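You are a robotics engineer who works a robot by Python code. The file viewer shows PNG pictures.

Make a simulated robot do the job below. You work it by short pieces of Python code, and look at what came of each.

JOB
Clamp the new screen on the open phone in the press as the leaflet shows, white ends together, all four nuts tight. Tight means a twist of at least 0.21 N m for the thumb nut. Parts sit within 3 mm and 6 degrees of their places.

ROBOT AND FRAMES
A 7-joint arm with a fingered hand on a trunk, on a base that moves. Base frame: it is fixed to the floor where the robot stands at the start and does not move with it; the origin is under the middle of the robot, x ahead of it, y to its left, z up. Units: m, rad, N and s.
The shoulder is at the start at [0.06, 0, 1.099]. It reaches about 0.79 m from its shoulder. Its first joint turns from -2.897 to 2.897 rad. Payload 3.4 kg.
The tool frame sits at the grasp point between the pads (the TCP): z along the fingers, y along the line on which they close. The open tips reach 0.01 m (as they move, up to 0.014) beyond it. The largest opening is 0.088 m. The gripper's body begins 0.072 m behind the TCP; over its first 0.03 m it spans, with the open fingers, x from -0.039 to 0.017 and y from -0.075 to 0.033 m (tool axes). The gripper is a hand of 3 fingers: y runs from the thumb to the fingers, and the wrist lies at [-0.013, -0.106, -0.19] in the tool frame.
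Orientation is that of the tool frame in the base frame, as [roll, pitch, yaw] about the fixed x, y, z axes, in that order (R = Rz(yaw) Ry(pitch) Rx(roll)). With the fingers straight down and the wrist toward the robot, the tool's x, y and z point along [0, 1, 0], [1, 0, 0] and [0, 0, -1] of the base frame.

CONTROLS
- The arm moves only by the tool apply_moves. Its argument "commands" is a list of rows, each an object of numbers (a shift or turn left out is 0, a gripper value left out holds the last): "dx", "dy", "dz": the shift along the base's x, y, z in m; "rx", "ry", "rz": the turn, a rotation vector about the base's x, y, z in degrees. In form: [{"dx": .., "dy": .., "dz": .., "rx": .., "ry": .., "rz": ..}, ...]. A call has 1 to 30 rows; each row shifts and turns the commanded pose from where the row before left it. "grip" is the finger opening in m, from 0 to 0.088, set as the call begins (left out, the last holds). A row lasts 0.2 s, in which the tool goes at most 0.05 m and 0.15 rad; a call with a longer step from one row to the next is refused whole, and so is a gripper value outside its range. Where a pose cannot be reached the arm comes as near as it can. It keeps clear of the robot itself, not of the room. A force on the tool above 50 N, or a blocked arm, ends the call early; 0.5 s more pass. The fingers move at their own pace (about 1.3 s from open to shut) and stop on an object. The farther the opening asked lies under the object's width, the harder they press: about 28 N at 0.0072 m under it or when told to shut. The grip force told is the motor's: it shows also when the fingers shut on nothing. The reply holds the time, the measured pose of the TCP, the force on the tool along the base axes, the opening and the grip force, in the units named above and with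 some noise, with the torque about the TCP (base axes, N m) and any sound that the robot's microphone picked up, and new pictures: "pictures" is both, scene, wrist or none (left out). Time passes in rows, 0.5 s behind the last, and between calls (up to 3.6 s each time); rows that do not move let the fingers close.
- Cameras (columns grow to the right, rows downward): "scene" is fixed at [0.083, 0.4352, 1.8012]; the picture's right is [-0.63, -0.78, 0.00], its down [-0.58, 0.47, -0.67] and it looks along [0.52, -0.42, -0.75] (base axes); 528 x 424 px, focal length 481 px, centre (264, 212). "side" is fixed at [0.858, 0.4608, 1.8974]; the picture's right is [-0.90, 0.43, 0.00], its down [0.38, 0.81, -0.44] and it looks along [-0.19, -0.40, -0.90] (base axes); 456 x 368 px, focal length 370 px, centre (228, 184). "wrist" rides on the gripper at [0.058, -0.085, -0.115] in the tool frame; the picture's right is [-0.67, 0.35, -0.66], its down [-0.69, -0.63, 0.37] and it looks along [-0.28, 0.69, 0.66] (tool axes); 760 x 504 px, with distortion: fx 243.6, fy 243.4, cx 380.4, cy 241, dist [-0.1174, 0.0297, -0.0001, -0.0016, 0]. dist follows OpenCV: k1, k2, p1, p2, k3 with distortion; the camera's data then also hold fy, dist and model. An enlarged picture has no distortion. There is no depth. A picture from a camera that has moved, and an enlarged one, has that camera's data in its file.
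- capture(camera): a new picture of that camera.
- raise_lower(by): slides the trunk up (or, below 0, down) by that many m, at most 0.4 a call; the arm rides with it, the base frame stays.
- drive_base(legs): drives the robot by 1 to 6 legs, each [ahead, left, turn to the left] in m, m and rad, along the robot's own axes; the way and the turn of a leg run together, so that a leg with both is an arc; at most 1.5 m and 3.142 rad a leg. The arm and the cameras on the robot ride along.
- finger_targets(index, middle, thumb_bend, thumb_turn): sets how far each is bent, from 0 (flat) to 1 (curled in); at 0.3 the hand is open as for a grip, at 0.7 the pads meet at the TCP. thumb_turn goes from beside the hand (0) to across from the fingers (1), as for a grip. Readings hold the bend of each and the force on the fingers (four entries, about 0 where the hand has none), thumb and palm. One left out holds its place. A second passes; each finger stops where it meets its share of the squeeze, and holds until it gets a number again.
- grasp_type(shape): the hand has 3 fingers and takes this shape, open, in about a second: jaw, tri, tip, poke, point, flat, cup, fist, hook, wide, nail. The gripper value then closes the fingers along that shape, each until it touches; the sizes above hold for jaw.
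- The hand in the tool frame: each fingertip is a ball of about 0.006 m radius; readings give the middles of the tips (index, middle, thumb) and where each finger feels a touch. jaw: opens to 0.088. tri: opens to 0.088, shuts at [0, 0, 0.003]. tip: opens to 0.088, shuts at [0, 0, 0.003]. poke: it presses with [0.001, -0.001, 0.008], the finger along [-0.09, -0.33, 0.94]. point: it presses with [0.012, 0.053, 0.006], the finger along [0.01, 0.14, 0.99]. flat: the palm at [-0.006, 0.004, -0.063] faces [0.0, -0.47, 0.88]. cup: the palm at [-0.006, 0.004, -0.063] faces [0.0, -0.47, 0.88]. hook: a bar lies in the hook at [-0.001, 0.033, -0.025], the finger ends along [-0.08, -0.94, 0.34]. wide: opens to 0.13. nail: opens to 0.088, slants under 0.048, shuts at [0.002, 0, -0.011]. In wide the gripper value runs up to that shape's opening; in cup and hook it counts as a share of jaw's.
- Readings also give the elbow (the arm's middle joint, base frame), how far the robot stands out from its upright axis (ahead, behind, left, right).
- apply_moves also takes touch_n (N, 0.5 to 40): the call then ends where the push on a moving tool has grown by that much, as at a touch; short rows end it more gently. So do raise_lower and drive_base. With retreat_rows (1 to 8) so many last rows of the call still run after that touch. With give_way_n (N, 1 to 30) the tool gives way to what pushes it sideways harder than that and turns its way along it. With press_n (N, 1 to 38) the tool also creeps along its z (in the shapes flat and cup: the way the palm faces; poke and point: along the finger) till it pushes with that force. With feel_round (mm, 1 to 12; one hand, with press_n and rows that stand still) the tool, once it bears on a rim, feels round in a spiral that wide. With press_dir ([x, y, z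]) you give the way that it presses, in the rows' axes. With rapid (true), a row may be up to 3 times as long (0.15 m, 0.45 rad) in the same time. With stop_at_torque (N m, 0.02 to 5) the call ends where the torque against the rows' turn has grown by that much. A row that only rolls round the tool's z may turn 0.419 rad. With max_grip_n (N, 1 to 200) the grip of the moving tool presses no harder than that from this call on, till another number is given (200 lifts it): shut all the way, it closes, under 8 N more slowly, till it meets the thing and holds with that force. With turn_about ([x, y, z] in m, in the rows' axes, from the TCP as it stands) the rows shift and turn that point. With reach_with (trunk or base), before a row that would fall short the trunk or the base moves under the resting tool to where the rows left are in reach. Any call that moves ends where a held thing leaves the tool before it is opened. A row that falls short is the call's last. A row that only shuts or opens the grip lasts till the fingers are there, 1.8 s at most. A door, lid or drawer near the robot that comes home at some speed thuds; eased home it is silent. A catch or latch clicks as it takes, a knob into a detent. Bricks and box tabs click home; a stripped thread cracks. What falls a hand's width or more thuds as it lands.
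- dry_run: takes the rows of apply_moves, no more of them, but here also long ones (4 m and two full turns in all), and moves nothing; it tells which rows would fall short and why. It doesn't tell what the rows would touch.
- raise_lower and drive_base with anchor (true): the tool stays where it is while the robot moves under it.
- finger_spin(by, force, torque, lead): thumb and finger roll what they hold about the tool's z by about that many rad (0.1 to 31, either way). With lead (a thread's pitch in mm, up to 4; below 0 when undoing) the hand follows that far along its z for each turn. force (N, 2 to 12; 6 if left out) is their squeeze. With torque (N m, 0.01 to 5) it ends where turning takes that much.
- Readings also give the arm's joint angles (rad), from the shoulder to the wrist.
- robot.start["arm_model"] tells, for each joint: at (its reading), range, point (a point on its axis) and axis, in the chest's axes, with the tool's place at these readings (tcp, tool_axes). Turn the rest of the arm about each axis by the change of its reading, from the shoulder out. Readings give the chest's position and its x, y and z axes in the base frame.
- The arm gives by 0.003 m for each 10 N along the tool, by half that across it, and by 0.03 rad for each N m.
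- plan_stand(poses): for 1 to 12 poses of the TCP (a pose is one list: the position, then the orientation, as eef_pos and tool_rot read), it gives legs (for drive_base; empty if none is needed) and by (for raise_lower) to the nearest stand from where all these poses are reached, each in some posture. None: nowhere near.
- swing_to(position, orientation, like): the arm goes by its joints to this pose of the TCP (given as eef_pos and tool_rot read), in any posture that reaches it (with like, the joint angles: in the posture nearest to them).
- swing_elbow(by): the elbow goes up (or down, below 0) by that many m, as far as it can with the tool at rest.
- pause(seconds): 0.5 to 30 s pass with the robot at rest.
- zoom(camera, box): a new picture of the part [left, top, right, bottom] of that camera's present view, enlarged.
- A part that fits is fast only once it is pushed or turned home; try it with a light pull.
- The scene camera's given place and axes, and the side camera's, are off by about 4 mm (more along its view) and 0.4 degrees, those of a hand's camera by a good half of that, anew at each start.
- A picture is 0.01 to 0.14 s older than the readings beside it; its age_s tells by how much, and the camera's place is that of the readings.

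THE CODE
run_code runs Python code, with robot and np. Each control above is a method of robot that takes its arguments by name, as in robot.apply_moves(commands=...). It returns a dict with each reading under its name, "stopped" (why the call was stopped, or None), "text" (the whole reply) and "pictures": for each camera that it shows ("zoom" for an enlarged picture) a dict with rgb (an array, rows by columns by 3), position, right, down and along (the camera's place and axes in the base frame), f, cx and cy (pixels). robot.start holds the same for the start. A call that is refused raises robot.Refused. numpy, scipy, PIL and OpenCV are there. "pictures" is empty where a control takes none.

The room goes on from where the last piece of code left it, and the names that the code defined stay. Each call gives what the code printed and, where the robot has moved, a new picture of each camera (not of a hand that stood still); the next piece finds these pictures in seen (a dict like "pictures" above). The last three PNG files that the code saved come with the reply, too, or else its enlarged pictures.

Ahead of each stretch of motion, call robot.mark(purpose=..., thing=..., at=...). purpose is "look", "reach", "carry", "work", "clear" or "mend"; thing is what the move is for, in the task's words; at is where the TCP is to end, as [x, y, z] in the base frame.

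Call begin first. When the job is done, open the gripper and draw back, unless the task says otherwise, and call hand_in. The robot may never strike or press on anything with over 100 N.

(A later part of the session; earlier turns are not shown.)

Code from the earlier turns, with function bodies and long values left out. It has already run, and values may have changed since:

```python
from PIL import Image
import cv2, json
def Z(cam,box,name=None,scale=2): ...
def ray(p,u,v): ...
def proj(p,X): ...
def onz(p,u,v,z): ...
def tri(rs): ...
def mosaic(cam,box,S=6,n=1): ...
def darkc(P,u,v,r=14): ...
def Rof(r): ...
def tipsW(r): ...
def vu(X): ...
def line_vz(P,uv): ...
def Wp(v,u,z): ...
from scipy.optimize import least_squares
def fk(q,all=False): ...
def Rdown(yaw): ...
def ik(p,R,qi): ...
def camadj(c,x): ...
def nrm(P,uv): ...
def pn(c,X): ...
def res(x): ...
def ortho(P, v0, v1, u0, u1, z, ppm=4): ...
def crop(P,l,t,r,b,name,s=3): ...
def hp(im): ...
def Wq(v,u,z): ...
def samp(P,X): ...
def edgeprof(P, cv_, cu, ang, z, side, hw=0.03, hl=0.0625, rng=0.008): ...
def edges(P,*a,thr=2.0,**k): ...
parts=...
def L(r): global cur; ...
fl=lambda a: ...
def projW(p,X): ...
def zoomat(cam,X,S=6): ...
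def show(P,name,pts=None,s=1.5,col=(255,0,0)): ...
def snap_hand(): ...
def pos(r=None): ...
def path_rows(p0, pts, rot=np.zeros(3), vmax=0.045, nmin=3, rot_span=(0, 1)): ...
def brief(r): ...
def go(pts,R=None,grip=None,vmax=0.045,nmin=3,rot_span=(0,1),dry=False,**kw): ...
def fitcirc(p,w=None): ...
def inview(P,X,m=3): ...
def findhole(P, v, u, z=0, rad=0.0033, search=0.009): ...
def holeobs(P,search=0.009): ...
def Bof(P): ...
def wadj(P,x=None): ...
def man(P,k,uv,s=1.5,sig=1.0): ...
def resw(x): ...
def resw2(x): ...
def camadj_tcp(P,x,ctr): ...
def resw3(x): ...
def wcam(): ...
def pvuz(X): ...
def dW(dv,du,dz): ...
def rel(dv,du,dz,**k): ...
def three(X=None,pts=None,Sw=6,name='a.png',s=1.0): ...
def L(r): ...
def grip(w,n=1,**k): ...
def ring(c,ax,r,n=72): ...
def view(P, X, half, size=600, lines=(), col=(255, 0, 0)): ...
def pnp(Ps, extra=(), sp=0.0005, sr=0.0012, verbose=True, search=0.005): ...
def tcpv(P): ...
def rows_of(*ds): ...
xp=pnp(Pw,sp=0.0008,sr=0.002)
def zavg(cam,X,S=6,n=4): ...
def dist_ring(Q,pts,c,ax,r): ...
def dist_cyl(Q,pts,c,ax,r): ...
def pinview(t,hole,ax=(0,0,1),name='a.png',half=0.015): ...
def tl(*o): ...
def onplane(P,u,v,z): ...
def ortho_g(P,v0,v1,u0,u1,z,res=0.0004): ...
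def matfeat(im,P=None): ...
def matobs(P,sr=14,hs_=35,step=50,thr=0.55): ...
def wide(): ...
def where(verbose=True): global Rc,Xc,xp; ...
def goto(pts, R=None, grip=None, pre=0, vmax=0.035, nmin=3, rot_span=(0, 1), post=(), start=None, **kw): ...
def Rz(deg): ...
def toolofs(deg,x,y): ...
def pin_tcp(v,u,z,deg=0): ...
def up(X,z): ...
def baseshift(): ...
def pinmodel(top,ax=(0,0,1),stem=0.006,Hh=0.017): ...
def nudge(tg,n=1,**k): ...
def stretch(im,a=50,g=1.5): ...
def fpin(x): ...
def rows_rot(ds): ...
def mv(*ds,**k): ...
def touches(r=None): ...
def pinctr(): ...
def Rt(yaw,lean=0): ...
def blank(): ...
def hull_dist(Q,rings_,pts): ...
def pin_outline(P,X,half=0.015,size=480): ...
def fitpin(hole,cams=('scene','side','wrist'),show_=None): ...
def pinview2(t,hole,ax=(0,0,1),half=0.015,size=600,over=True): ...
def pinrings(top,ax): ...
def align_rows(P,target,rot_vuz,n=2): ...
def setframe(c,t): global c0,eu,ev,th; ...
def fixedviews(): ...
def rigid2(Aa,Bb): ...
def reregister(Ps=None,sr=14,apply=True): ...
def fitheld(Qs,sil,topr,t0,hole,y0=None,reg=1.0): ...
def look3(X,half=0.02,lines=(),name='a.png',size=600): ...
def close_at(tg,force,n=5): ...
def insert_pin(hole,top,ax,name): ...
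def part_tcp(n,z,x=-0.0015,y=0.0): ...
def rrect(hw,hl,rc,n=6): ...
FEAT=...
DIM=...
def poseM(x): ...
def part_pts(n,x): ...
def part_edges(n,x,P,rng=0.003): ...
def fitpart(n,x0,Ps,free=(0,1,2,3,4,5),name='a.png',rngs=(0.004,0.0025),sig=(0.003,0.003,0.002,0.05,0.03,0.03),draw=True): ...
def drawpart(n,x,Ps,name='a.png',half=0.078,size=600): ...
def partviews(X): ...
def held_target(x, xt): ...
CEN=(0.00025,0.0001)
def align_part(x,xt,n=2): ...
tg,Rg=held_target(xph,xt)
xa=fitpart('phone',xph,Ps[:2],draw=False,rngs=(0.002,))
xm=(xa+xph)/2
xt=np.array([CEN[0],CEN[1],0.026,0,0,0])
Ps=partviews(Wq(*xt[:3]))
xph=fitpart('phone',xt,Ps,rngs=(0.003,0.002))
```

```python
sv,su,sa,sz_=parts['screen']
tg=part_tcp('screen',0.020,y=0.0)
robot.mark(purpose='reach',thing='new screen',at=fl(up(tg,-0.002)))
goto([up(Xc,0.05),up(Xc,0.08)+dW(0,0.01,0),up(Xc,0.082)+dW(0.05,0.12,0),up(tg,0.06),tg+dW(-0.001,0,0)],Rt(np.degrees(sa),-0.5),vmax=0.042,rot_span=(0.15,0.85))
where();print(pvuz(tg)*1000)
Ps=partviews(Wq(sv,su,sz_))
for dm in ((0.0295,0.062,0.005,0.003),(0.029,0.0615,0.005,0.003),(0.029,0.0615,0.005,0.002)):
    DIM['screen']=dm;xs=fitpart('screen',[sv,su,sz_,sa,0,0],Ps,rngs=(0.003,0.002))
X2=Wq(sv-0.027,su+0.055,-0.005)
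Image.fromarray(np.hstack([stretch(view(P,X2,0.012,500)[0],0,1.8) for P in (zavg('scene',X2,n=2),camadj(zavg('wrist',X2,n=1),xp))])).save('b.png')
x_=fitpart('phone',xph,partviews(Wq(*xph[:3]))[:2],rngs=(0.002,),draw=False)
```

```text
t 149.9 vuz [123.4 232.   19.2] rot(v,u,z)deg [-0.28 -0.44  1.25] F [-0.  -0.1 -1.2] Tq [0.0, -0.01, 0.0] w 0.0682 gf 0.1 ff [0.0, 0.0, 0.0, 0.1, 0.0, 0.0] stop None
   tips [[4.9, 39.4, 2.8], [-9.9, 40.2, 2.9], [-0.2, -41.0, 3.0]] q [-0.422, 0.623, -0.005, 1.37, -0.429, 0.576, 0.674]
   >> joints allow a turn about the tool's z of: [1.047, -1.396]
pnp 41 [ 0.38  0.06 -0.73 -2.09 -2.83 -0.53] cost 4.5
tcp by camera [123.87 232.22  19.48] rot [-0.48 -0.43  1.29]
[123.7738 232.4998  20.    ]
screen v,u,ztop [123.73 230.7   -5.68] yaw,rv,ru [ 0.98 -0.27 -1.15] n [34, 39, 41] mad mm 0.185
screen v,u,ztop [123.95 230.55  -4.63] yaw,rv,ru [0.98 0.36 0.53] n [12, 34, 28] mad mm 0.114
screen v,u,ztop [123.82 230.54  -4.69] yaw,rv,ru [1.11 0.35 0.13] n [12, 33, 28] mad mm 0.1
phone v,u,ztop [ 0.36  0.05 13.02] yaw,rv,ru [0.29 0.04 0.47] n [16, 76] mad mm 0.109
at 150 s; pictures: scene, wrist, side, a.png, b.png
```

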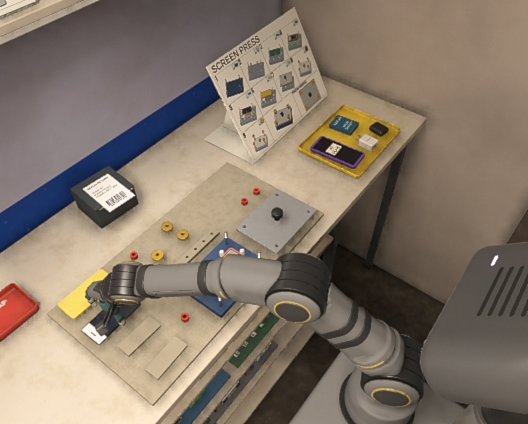

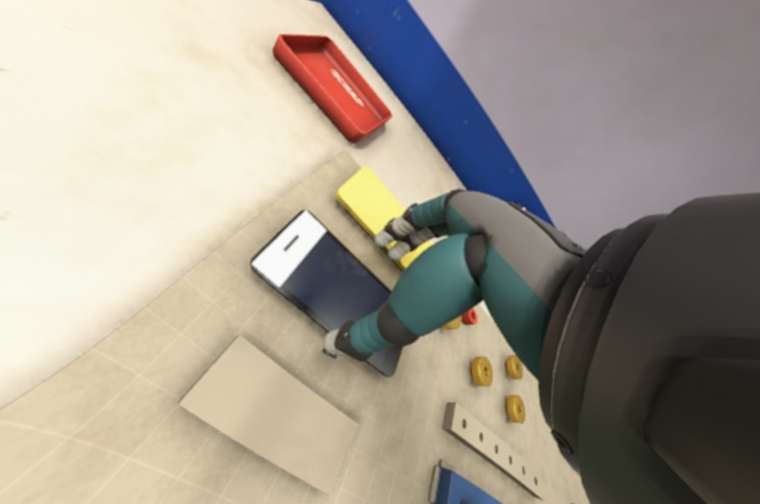

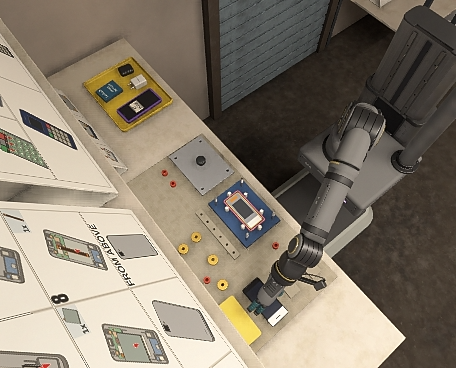

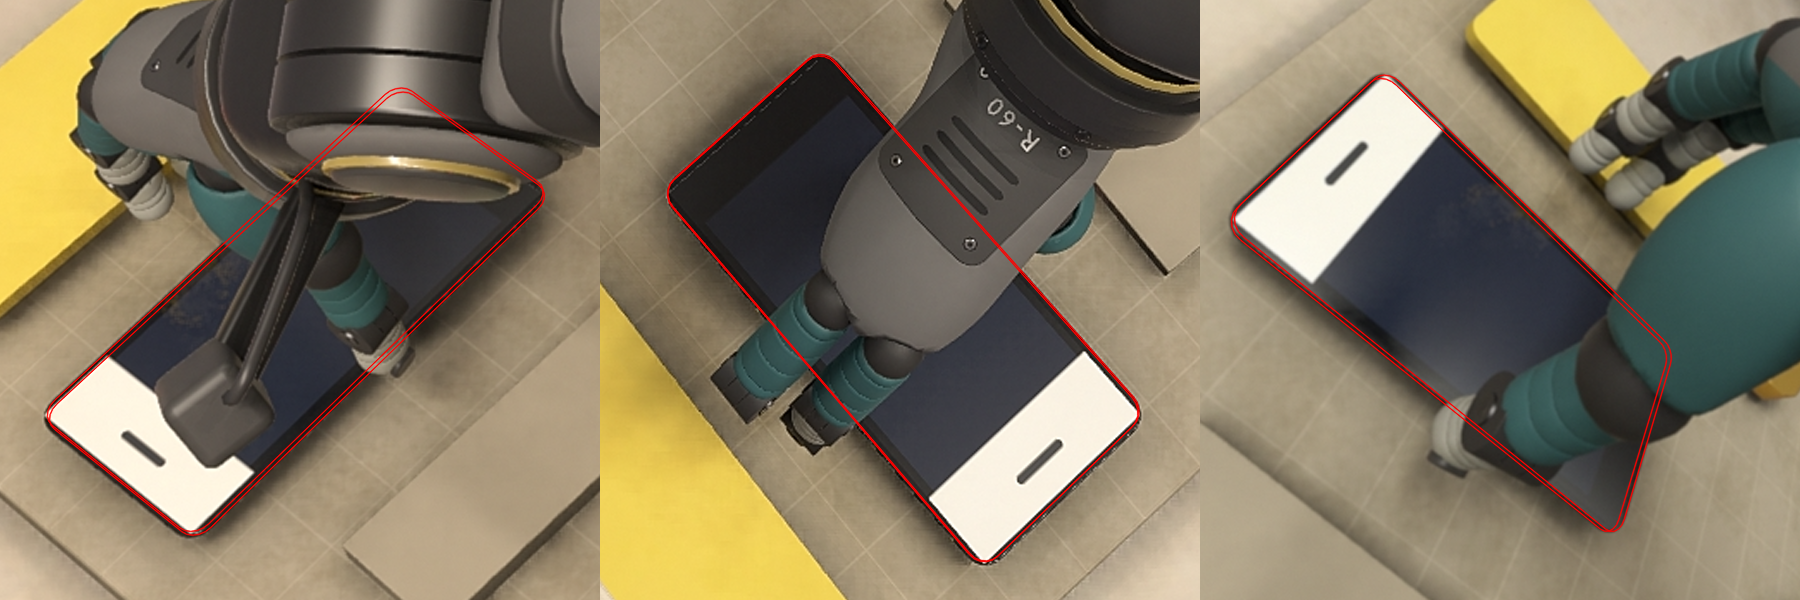

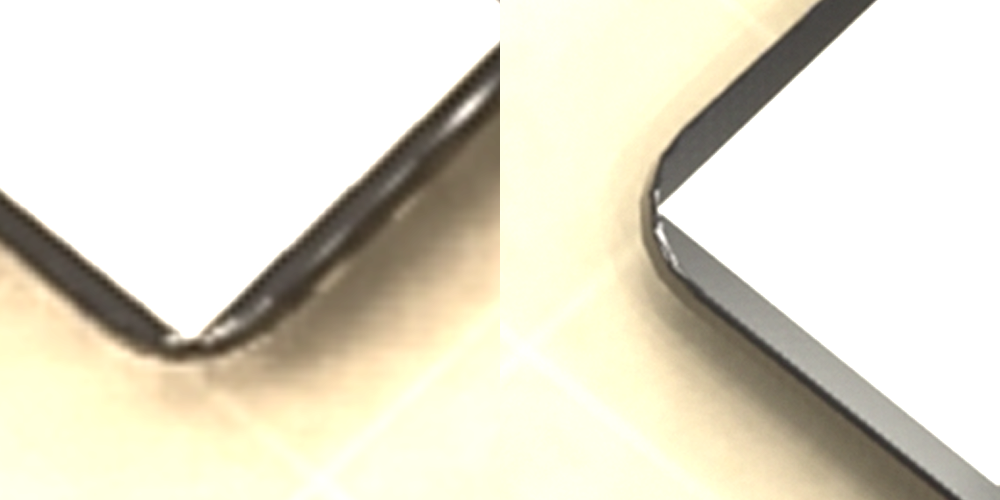

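```python
def seg_edges(x,P,segs,rng):
    o,R=poseM(x);out=[]
    for (p0,p1,nn,zz,kind) in segs:
        p0=np.array(p0);p1=np.array(p1);Ln=np.linalg.norm(p1-p0);tt=(p1-p0)/Ln;N=R@np.r_[nn,0];Tt=R@np.r_[tt,0]
        for s in np.arange(0,Ln+1e-6,0.003):
            loc=np.r_[p0+tt*s,0.0];X=o+R@loc
            if zz and (P['position']-X)@N>0: loc[2]=-zz;X=o+R@loc
            g=np.arange(-rng,rng,0.0001);pts=X+g[:,None,None]*N+np.linspace(-0.001,0.001,5)[None,:,None]*Tt
            if not inview(P,pts[[0,-1],2],4): continue
            q=proj(P,pts).astype(np.float32);c=cv2.remap(P['rgb'],q[...,0],q[...,1],cv2.INTER_LINEAR).astype(float).mean(1)
            f=c.min(1) if kind=='white' else -c.max(1)
            if kind=='white':
                if f[:5].min()<170: continue
                lv=(f[:5].mean()+max(f.min(),0))/2
                if f.min()>120: continue
            else:
                if f[:5].min()<-95 or f[-5:].max()>f[:5].mean()-25: continue
                lv=(f[:5].mean()+f[-5:].mean())/2
            j=np.where(f<lv)[0]
            if not len(j) or j[0]==0: continue
            j=j[0]-1;e=g[j]+0.0001*(f[j]-lv)/(f[j]-f[j+1]+1e-9)
            out.append((P,loc,np.r_[tt,0],ray(P,*proj(P,X+N*e)),e,nn,kind))
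    return out
WR=[0.0277,0.0392,0.0606]
def screen_segs():
    w,a,b=WR
    return [((w,a+0.002),(w,b-0.002),(1,0),0,'white'),((-w,a+0.002),(-w,b-0.002),(-1,0),0,'white'),((-w+0.002,b),(w-0.002,b),(0,1),0,'white'),((-w+0.002,a),(w-0.002,a),(0,-1),0,'white'),
     ((0.0293,-0.054),(0.0293,0.034),(1,0),0.0012,'dark'),((-0.0293,-0.054),(-0.0293,0.034),(-1,0),0.0012,'dark'),((-0.022,-0.0619),(0.022,-0.0619),(0,-1),0.0012,'dark')]
def fitscreen(x0,Ps,rngs=(0.003,0.0015),name='a.png',draw=True,sig=(0.003,0.003,0.002,0.05,0.03,0.03),dark=True):
    x=np.array(x0,float);x0=x.copy();sig=np.array(sig);sg=screen_segs()[:7 if dark else 4]
    for rng in rngs:
        E=sum([seg_edges(x,P,sg,rng) for P in Ps],[])
        def f(y):
            o,R=poseM(y*sig+x0);r=[]
            for P,loc,tt,(ro,rd),e,nn,k in E:
                m=np.cross(rd,R@tt);m/=np.linalg.norm(m);r.append((o+R@loc-ro)@m/(0.00015 if k=='white' else 0.0003))
            return np.r_[r,y]
        s=least_squares(f,(x-x0)/sig,loss='soft_l1');x=s.x*sig+x0
    E=sum([seg_edges(x,P,sg,0.0015) for P in Ps],[])
    print('screen v,u,ztop',np.round(x[:3]*1000,2),'yaw,rv,ru',np.round(np.degrees(x[3:]),2),'n',[sum(e[0] is P for e in E) for P in Ps])
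    print('  edge offsets',{(k,nn):round(float(np.median([e[4] for e in E if e[5]==nn and e[6]==k] or [0]))*1000,2) for _,_,nn,_,k in sg})
    if draw: drawpart('screen',x,Ps,name)
    return x
DIM['screen']=(0.0295,0.062,0.005,0.0013)
xs=fitscreen([sv,su-0.0004,sz_,sa,0,0],Ps,draw=False)
```

```text
screen v,u,ztop [123.94 230.87  -4.94] yaw,rv,ru [ 0.93  0.21 -0.03] n [61, 93, 83]
  edge offsets {('white', (1, 0)): 0.02, ('white', (-1, 0)): -0.01, ('white', (0, 1)): -0.21, ('white', (0, -1)): -0.55, ('dark', (1, 0)): 0.0, ('dark', (-1, 0)): 0.16, ('dark', (0, -1)): 0.03}
at 150 s; pictures: none, as the robot has not moved
```

```python
WR=[0.0277,0.0397,0.0604]
xs=fitscreen(xs,Ps,draw=False)
parts['screen']=(xs[0],xs[1],xs[3],xs[2])
tg=part_tcp('screen',-0.0028,y=0.0)
goto([up(tg,0.010),tg],Rt(np.degrees(xs[3]),-0.3),vmax=0.011,touch_n=3)
where();print(pvuz(tg)*1000)
print([np.round(pvuz(Xc+Rc@np.array(p))*1000,1) for p in cur['fingertips']])
Qs=look3(Xc+dW(0.036,0,-0.003),half=0.022,size=480,lines=[ring(Xc+Rc@np.array(p),(Xc+Rc@np.array(p))-wcam()['position'],0.0058) for p in cur['fingertips']])
```

```text
screen v,u,ztop [123.93 230.84  -4.91] yaw,rv,ru [ 0.93  0.19 -0.04] n [61, 93, 83]
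  edge offsets {('white', (1, 0)): 0.02, ('white', (-1, 0)): -0.01, ('white', (0, 1)): 0.03, ('white', (0, -1)): -0.07, ('dark', (1, 0)): -0.01, ('dark', (-1, 0)): 0.15, ('dark', (0, -1)): -0.01}
t 151.4 vuz [122.7 232.6  -2.8] rot(v,u,z)deg [ 0.11 -0.03  1.25] F [-0.2  0.3  0.6] Tq [-0.02, 0.02, -0.01] w 0.0682 gf 0.1 ff [0.1, 0.0, 0.0, 0.0, 0.0, 0.0] stop None
   tips [[4.9, 39.4, 2.8], [-9.9, 40.2, 2.9], [-0.2, -41.0, 3.0]] q [-0.429, 0.653, -0.019, 1.395, -0.436, 0.524, 0.698]
   >> joints allow a turn about the tool's z of: [1.047, -1.571]
pnp 20 [ 0.44  0.79 -0.36 -1.71 -1.44 -0.95] cost 1.8
tcp by camera [123.48 231.99  -2.27] rot [-0.12 -0.13  1.24]
[123.9067 232.341   -2.8   ]
[array([162.8, 237.7,  -5. ]), array([163.9, 223. ,  -5.1]), array([ 82.5, 230.9,  -5.4])]
at 151 s; pictures: scene, wrist, side, a.png
```

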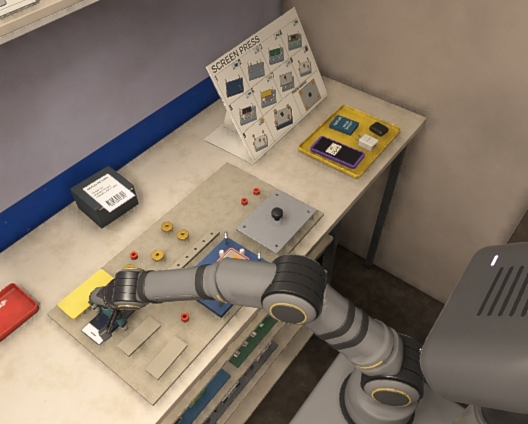

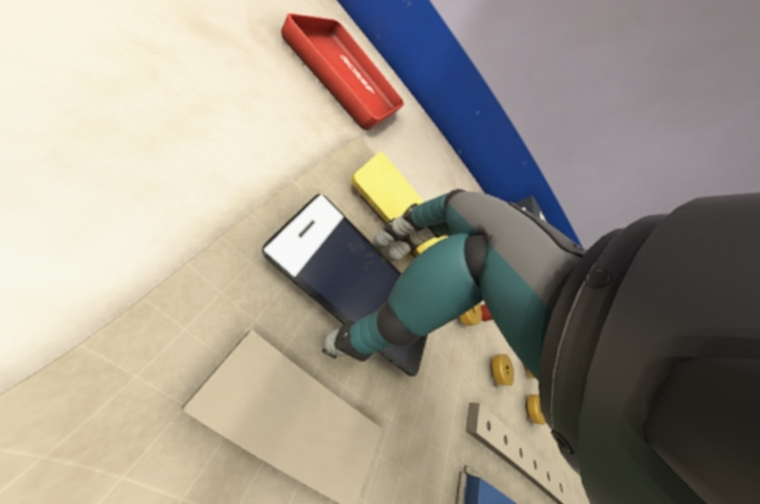

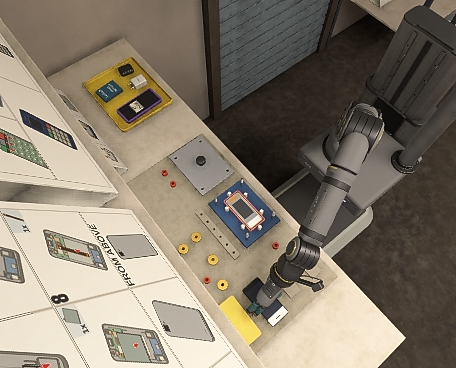

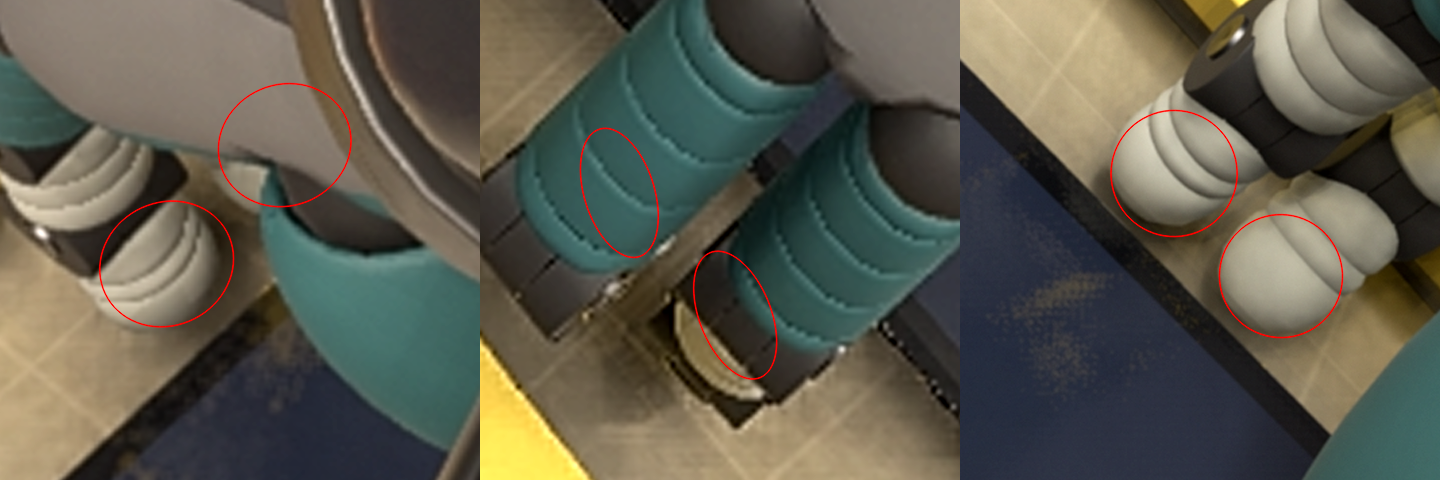

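```python
close_at(Xc+dW(0.0004,0.0003,-0.0007),8,n=6)
where()
print([np.round(pvuz(Xc+Rc@np.array(p))*1000,1) for p in cur['fingertips']],[np.round(pvuz(Xc+Rc@np.array(p))*1000,1) for p in touches() if p])
xs=fitscreen(xs,partviews(Wq(*xs[:3])),rngs=(0.004,0.0015))
```

```text
t 153.3 vuz [123.2 232.6  -3.3] rot(v,u,z)deg [ 0.11 -0.03  1.25] F [-0.4 -0.1 -0.6] Tq [-0.03, -0.02, 0.01] w 0.0546 gf 8.2 ff [4.9, 2.8, 0.0, 0.0, 7.6, 0.0] stop None
   tips [[5.1, 32.5, 2.9], [-9.2, 33.4, 4.2], [0.1, -35.0, 2.8]] q [-0.429, 0.656, -0.019, 1.393, -0.436, 0.524, 0.698]
   >> mean force: [-0.17, 0.0, 0.02]
   >> touch: [[0.0048, 0.0279, 0.003], [-0.01, 0.0279, 0.0036], [-0.0003, -0.0312, 0.0033]]
   >> joints allow a turn about the tool's z of: [1.047, -1.571]
pnp 19 [ 0.16  0.49 -0.73 -1.35 -1.26  1.24] cost 2.0
tcp by camera [123.88 231.96  -3.09] rot [-0.12 -0.16  1.26]
[array([156.3, 237.8,  -5.9]), array([157.5, 223.5,  -7.2]), array([ 88.9, 231.3,  -6. ])] [array([151.7, 237.4,  -6. ]), array([152. , 222.6,  -6.6]), array([ 92.7, 231. ,  -6.5])]
screen v,u,ztop [123.37 230.62  -4.85] yaw,rv,ru [ 0.71  0.19 -0.09] n [61, 89, 86]
  edge offsets {('white', (1, 0)): 0.04, ('white', (-1, 0)): -0.0, ('white', (0, 1)): -0.0, ('white', (0, -1)): -0.05, ('dark', (1, 0)): -0.02, ('dark', (-1, 0)): 0.16, ('dark', (0, -1)): 0.02}
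at 153 s; pictures: scene, wrist, side, a.png
```

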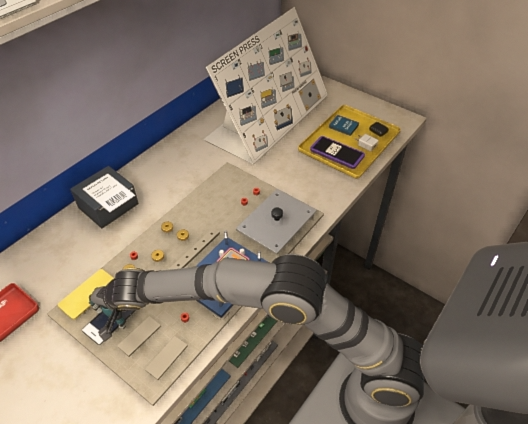

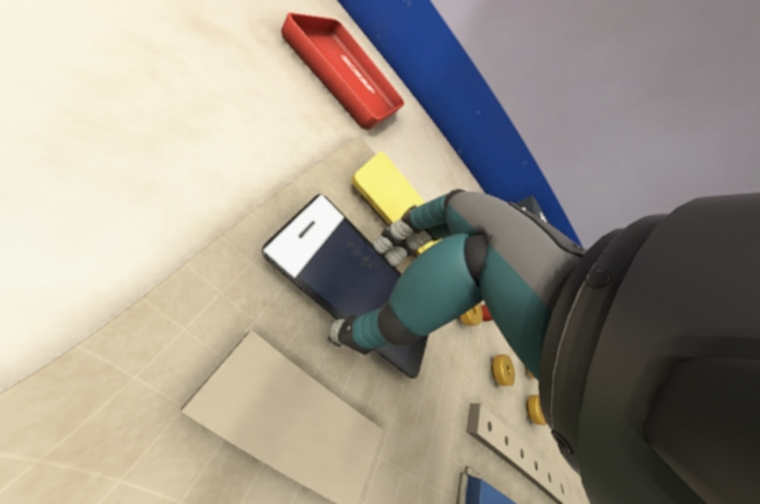

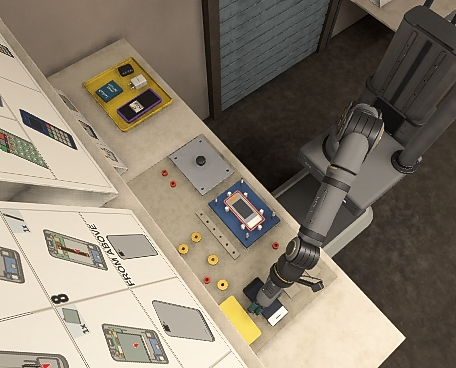

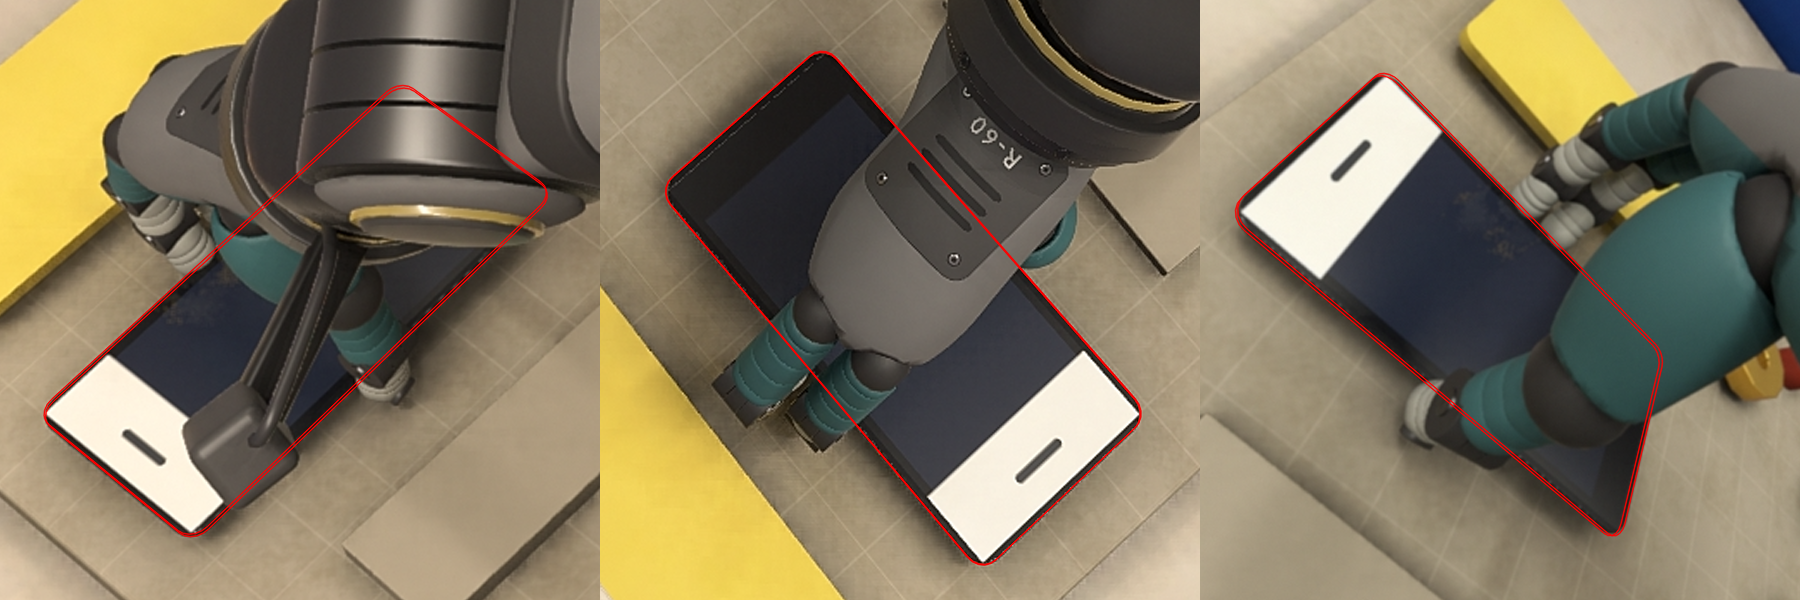

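```python
xt=np.array([CEN[0]+0.0008,CEN[1]+0.0003,0.025,0,0,0])
tg,Rg=held_target(xs,xt)
robot.mark(purpose='carry',thing='new screen',at=fl(up(tg,0.019)))
goto([up(Xc,0.035),up(Xc,0.078),up(tg,0.082)+dW(0.012,0.03,0),up(tg,0.07),tg],Rg,vmax=0.035,rot_span=(0.15,0.8))
where()
Ps=partviews(Wq(*xt[:3]))
xs=fitscreen(xt,Ps,rngs=(0.004,0.003,0.0015))
xs2=fitscreen(xs,Ps,rngs=(0.0015,),dark=False,draw=False)
```

```text
t 156.9 vuz [ 1.1  2.3 27.7] rot(v,u,z)deg [-0.17 -0.15  0.16] F [ 0.1 -0.3 -0.7] Tq [-0.01, 0.0, 0.0] w 0.0545 gf 7.8 ff [5.0, 2.6, 0.0, 0.0, 7.7, 0.1] stop None
   tips [[4.9, 32.7, 3.7], [-8.3, 31.3, 2.9], [0.6, -35.1, 3.5]] q [0.072, 0.054, -0.042, 2.143, 0.264, 0.311, -0.36]
   >> touch: [[0.0049, 0.0281, 0.0038], [-0.0089, 0.0284, 0.0027], [0.0018, -0.0306, 0.0027]]
   >> joints allow a turn about the tool's z of: [0.0, 0.0]
pnp 37 [-0.27  1.24 -0.92 -2.5  -0.93  0.21] cost 4.2
tcp by camera [ 0.86  1.77 27.81] rot [-0.39 -0.11  0.28]
screen v,u,ztop [-0.02  0.58 26.04] yaw,rv,ru [-0.57 -1.94  0.13] n [42, 83, 75]
  edge offsets {('white', (1, 0)): 0.04, ('white', (-1, 0)): -0.01, ('white', (0, 1)): 0.04, ('white', (0, -1)): -0.03, ('dark', (1, 0)): -0.02, ('dark', (-1, 0)): 0.13, ('dark', (0, -1)): -0.09}
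screen v,u,ztop [-0.03  0.6  26.36] yaw,rv,ru [-0.57 -2.27  0.02] n [31, 48, 43]
  edge offsets {('white', (1, 0)): -0.01, ('white', (-1, 0)): -0.02, ('white', (0, 1)): 0.02, ('white', (0, -1)): -0.04}
at 157 s; pictures: scene, wrist, side, a.png
```

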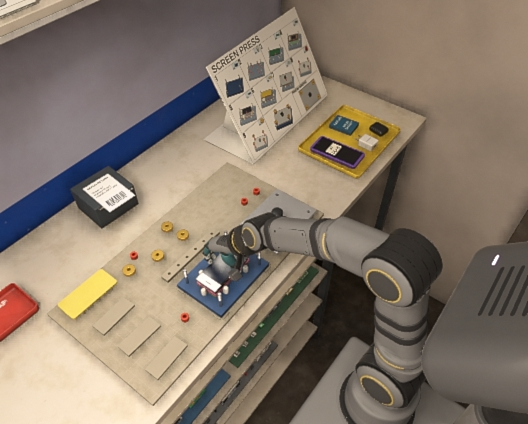

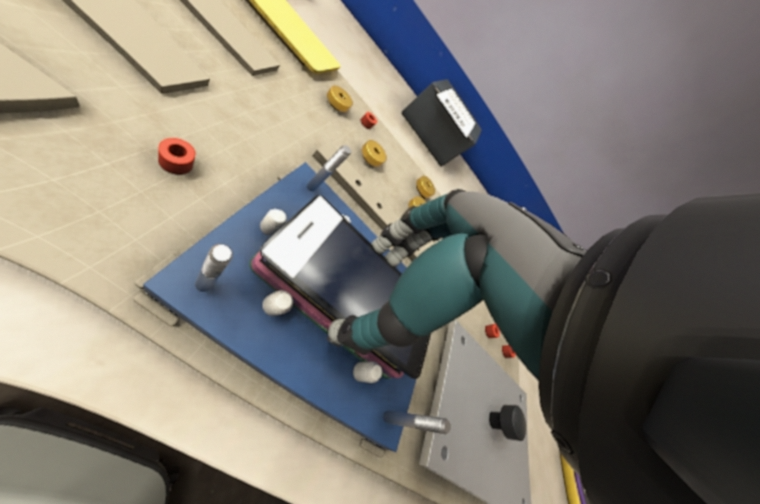

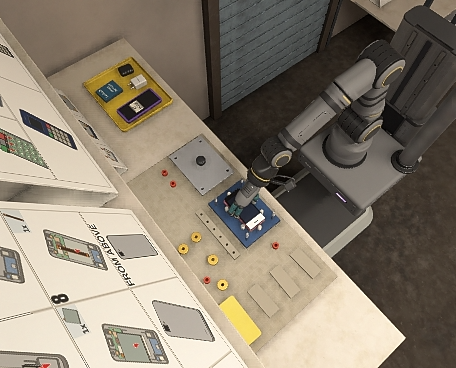

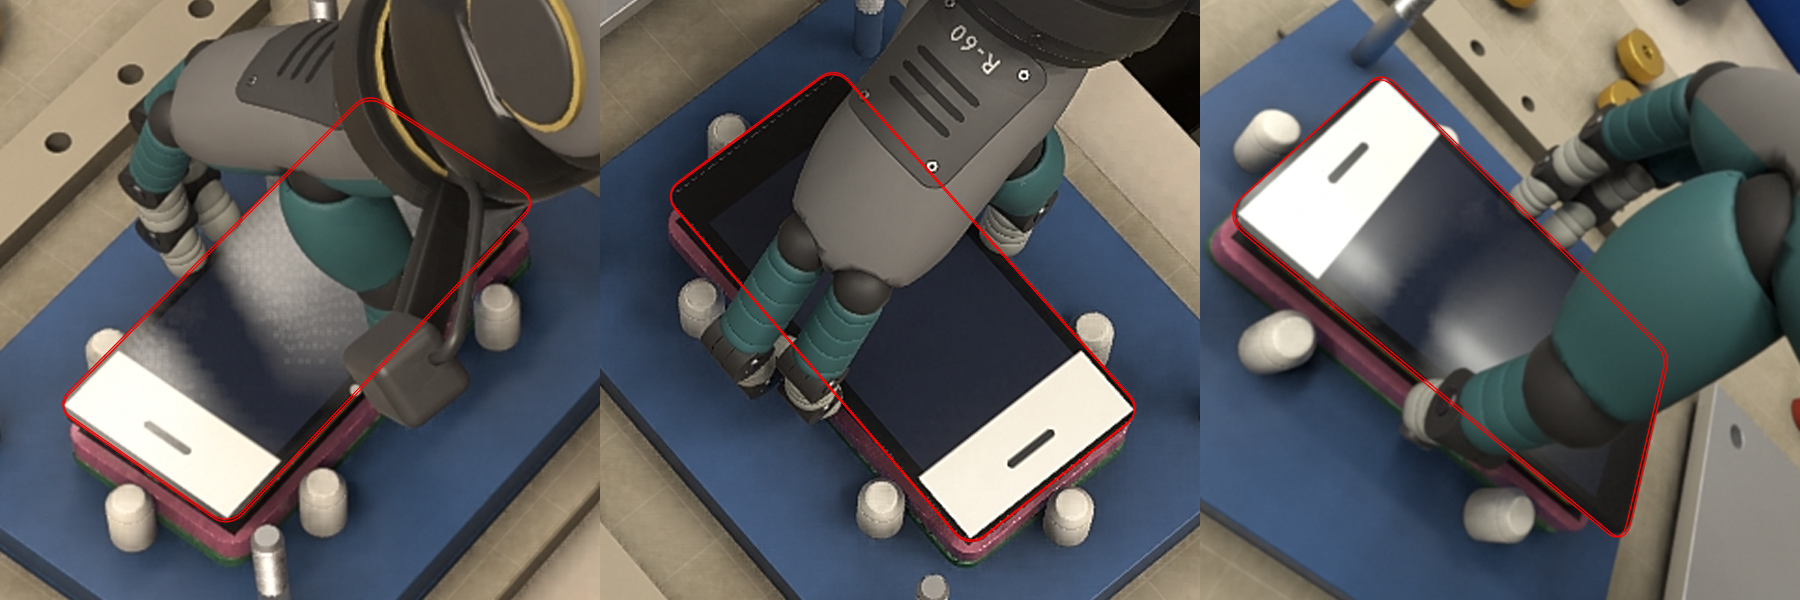

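```python
xm=xs.copy();xm[4]=np.radians(-2.1)
xt=np.array([0.0002,0.0,0.023,np.radians(0.15),0,0])
r=mv(*align_part(xm,xt),(0,0,-0.002),(0,0,-0.002),(0,0,-0.0015),(0,0,-0.001),(0,0,-0.001),touch_n=2)
where()
xt[2]=pvuz(Xc)[2]-0.0017
xs=fitscreen(xt,partviews(Wq(*xt[:3])),rngs=(0.003,0.0015))
```

```text
t 159.3 vuz [ 0.6  0.4 15.2] rot(v,u,z)deg [ 1.89 -0.42  1.01] F [-0.1 -0.3  0.3] Tq [-0.01, 0.0, 0.05] w 0.0563 gf 8.1 ff [5.6, 3.0, 0.1, 0.0, 7.9, 0.1] stop None
   tips [[4.9, 32.7, 3.7], [-9.2, 32.9, 3.1], [0.9, -35.0, 2.6]] q [0.122, 0.08, -0.017, 2.159, 0.471, 0.288, -0.571]
   >> touch: [[0.0047, 0.0276, 0.0038], [-0.0089, 0.0282, 0.0031], [-0.0003, -0.031, 0.0033]]
   >> joints allow a turn about the tool's z of: [0.0, 0.0]
pnp 35 [-0.62  0.73 -1.07 -2.03 -0.75 -1.24] cost 3.0
tcp by camera [ 0.75  1.2  16.53] rot [ 1.61 -0.47  0.9 ]
screen v,u,ztop [-0.   -0.42 14.54] yaw,rv,ru [ 0.94 -0.16 -0.64] n [54, 88, 89]
  edge offsets {('white', (1, 0)): 0.04, ('white', (-1, 0)): -0.03, ('white', (0, 1)): 0.04, ('white', (0, -1)): -0.04, ('dark', (1, 0)): 0.02, ('dark', (-1, 0)): 0.15, ('dark', (0, -1)): 0.01}
at 159 s; pictures: scene, wrist, side, a.png
```

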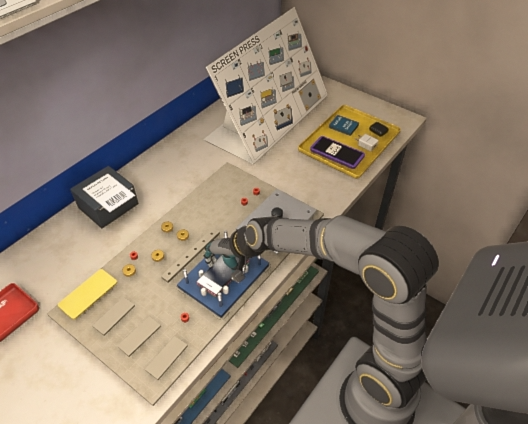

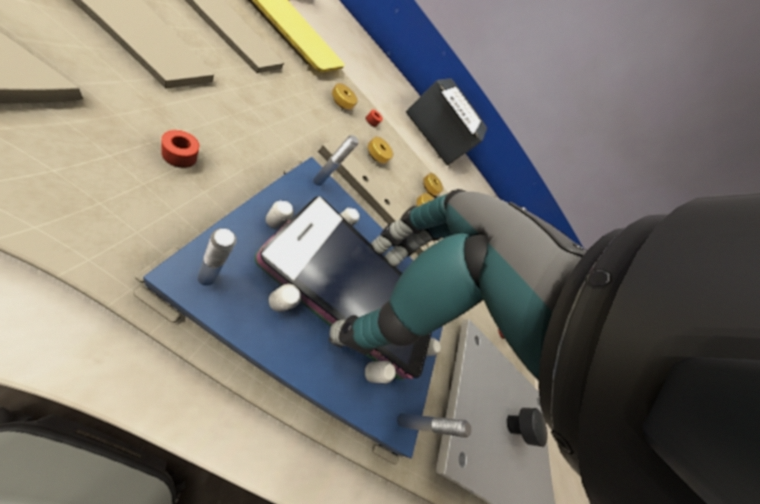

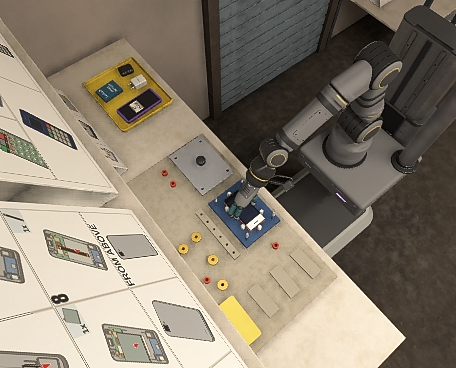

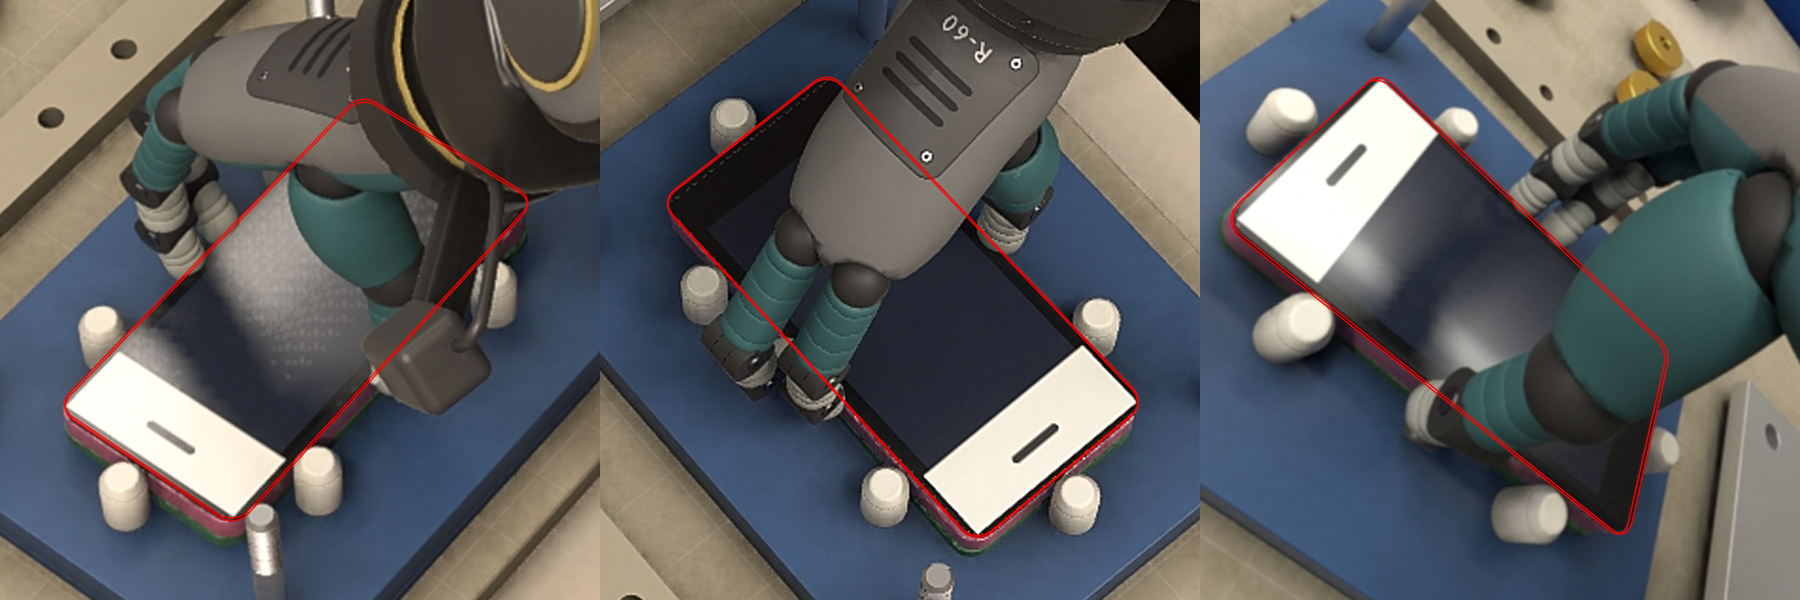

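```python
import inspect
where()
print(xs)
Ps=partviews(Wq(0,0,0.0145))
xs=fitscreen(xs,Ps)
print(DIM,FEAT)
```

```text
pnp 35 [-0.61  0.73 -1.09 -1.96 -0.76 -1.25] cost 3.3
tcp by camera [ 0.76  1.2  16.51] rot [ 1.61 -0.47  0.9 ]
[-0.     -0.0004  0.0145  0.0164 -0.0027 -0.0112]
screen v,u,ztop [-0.   -0.42 14.53] yaw,rv,ru [ 0.94 -0.15 -0.64] n [55, 88, 89]
  edge offsets {('white', (1, 0)): 0.04, ('white', (-1, 0)): -0.04, ('white', (0, 1)): 0.05, ('white', (0, -1)): -0.04, ('dark', (1, 0)): 0.01, ('dark', (-1, 0)): 0.16, ('dark', (0, -1)): -0.0}
{'green': (0.0295, 0.062, 0.006, 0.003), 'yellow': (0.0295, 0.062, 0.006, 0.0045), 'phone': (0.0295, 0.062, 0.005, 0.0078), 'screen': (0.0295, 0.062, 0.005, 0.0013)} {'green': (<function <lambda> at 0x7fe05fec5940>, 0.05), 'yellow': (<function <lambda> at 0x7fe05fec77e0>, 0.13), 'phone': (<function <lambda> at 0x7fe05fec4ae0>, 0.05), 'screen': (<function <lambda> at 0x7fe05fec4720>, np.float64(-4.442651256490317))}
at 159 s; pictures: a.png
```

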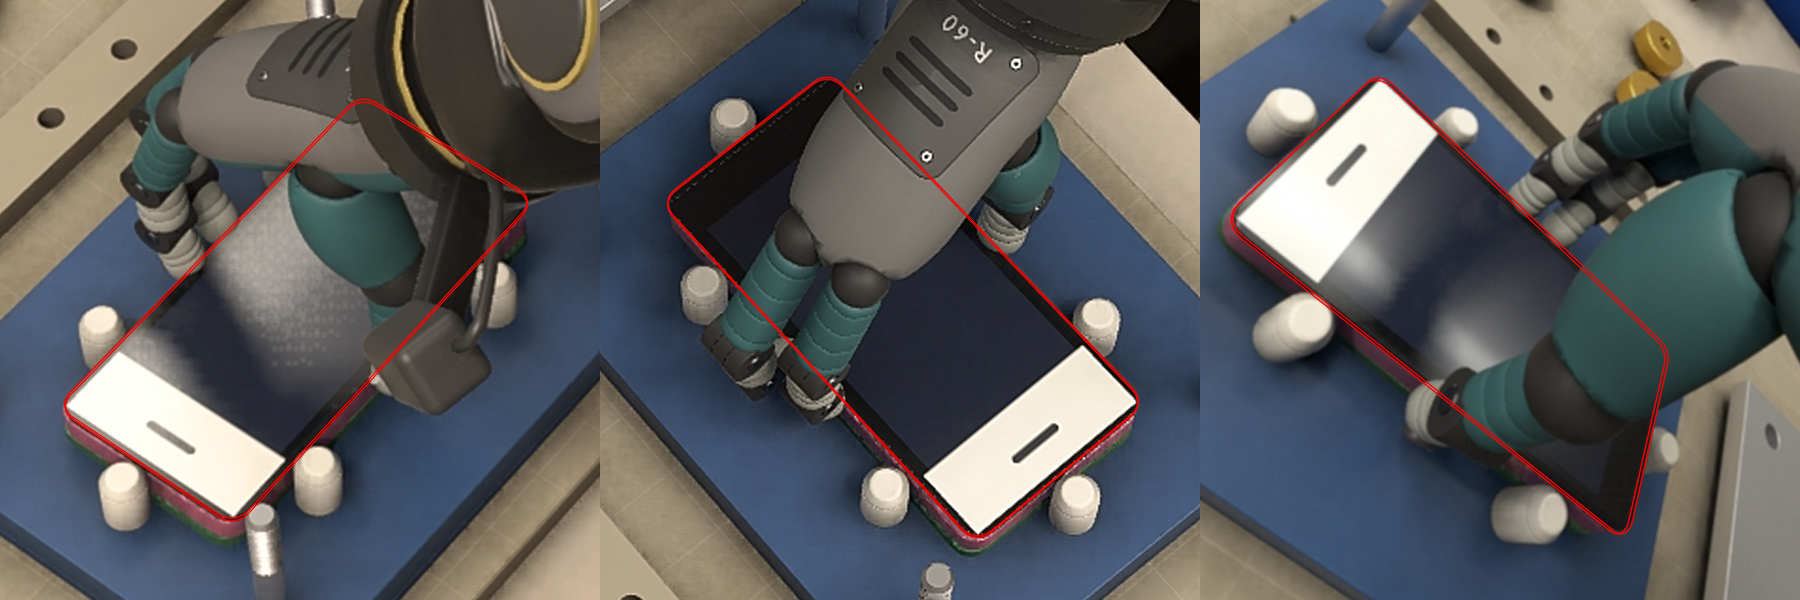

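```python
robot.mark(purpose='clear',thing='new screen',at=fl(Wq(0,0,0.08)))
grip(0.068)
where()
Ps=partviews(Wq(0,0,0.0145))
xs=fitscreen(xs,Ps)
# yellow pad once more, with the fixed cameras
Xy=Wq(0.212,0.2237,-0.002)
Py=[zavg('scene',Xy,4,2),zavg('side',Xy,5,2)]
xy=fitpart('yellow',[0.21195,0.2237,-0.002,np.radians(-1),0,0],Py,free=(0,1,2,3),name='b.png')
```

```text
t 160.4 vuz [ 0.3  0.6 14.9] rot(v,u,z)deg [ 1.89 -0.3   1.01] F [0.7 0.7 0. ] Tq [0.0, 0.0, 0.0] w 0.0696 gf 0.1 ff [0.0, 0.0, 0.0, 0.1, 0.1, 0.1] stop None
   tips [[4.7, 39.1, 4.9], [-8.7, 40.2, 2.5], [0.5, -41.1, 2.3]] q [0.122, 0.082, -0.017, 2.159, 0.471, 0.288, -0.569]
   >> mean force: [0.03, -0.21, -0.2]
   >> joints allow a turn about the tool's z of: [0.0, 0.0]
pnp 35 [-0.72  0.81 -1.37 -2.01 -0.84 -1.24] cost 4.1
tcp by camera [ 0.51  1.45 15.95] rot [ 1.63 -0.43  0.89]
screen v,u,ztop [ 0.   -0.16 13.76] yaw,rv,ru [ 0.92  0.22 -0.23] n [49, 87, 87]
  edge offsets {('white', (1, 0)): 0.02, ('white', (-1, 0)): -0.05, ('white', (0, 1)): 0.04, ('white', (0, -1)): -0.03, ('dark', (1, 0)): 0.07, ('dark', (-1, 0)): 0.25, ('dark', (0, -1)): -0.01}
yellow v,u,ztop [211.59 223.68  -1.86] yaw,rv,ru [-1.07  0.    0.  ] n [76, 46] mad mm 0.342
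at 160 s; pictures: scene, wrist, side, a.png, b.png
```

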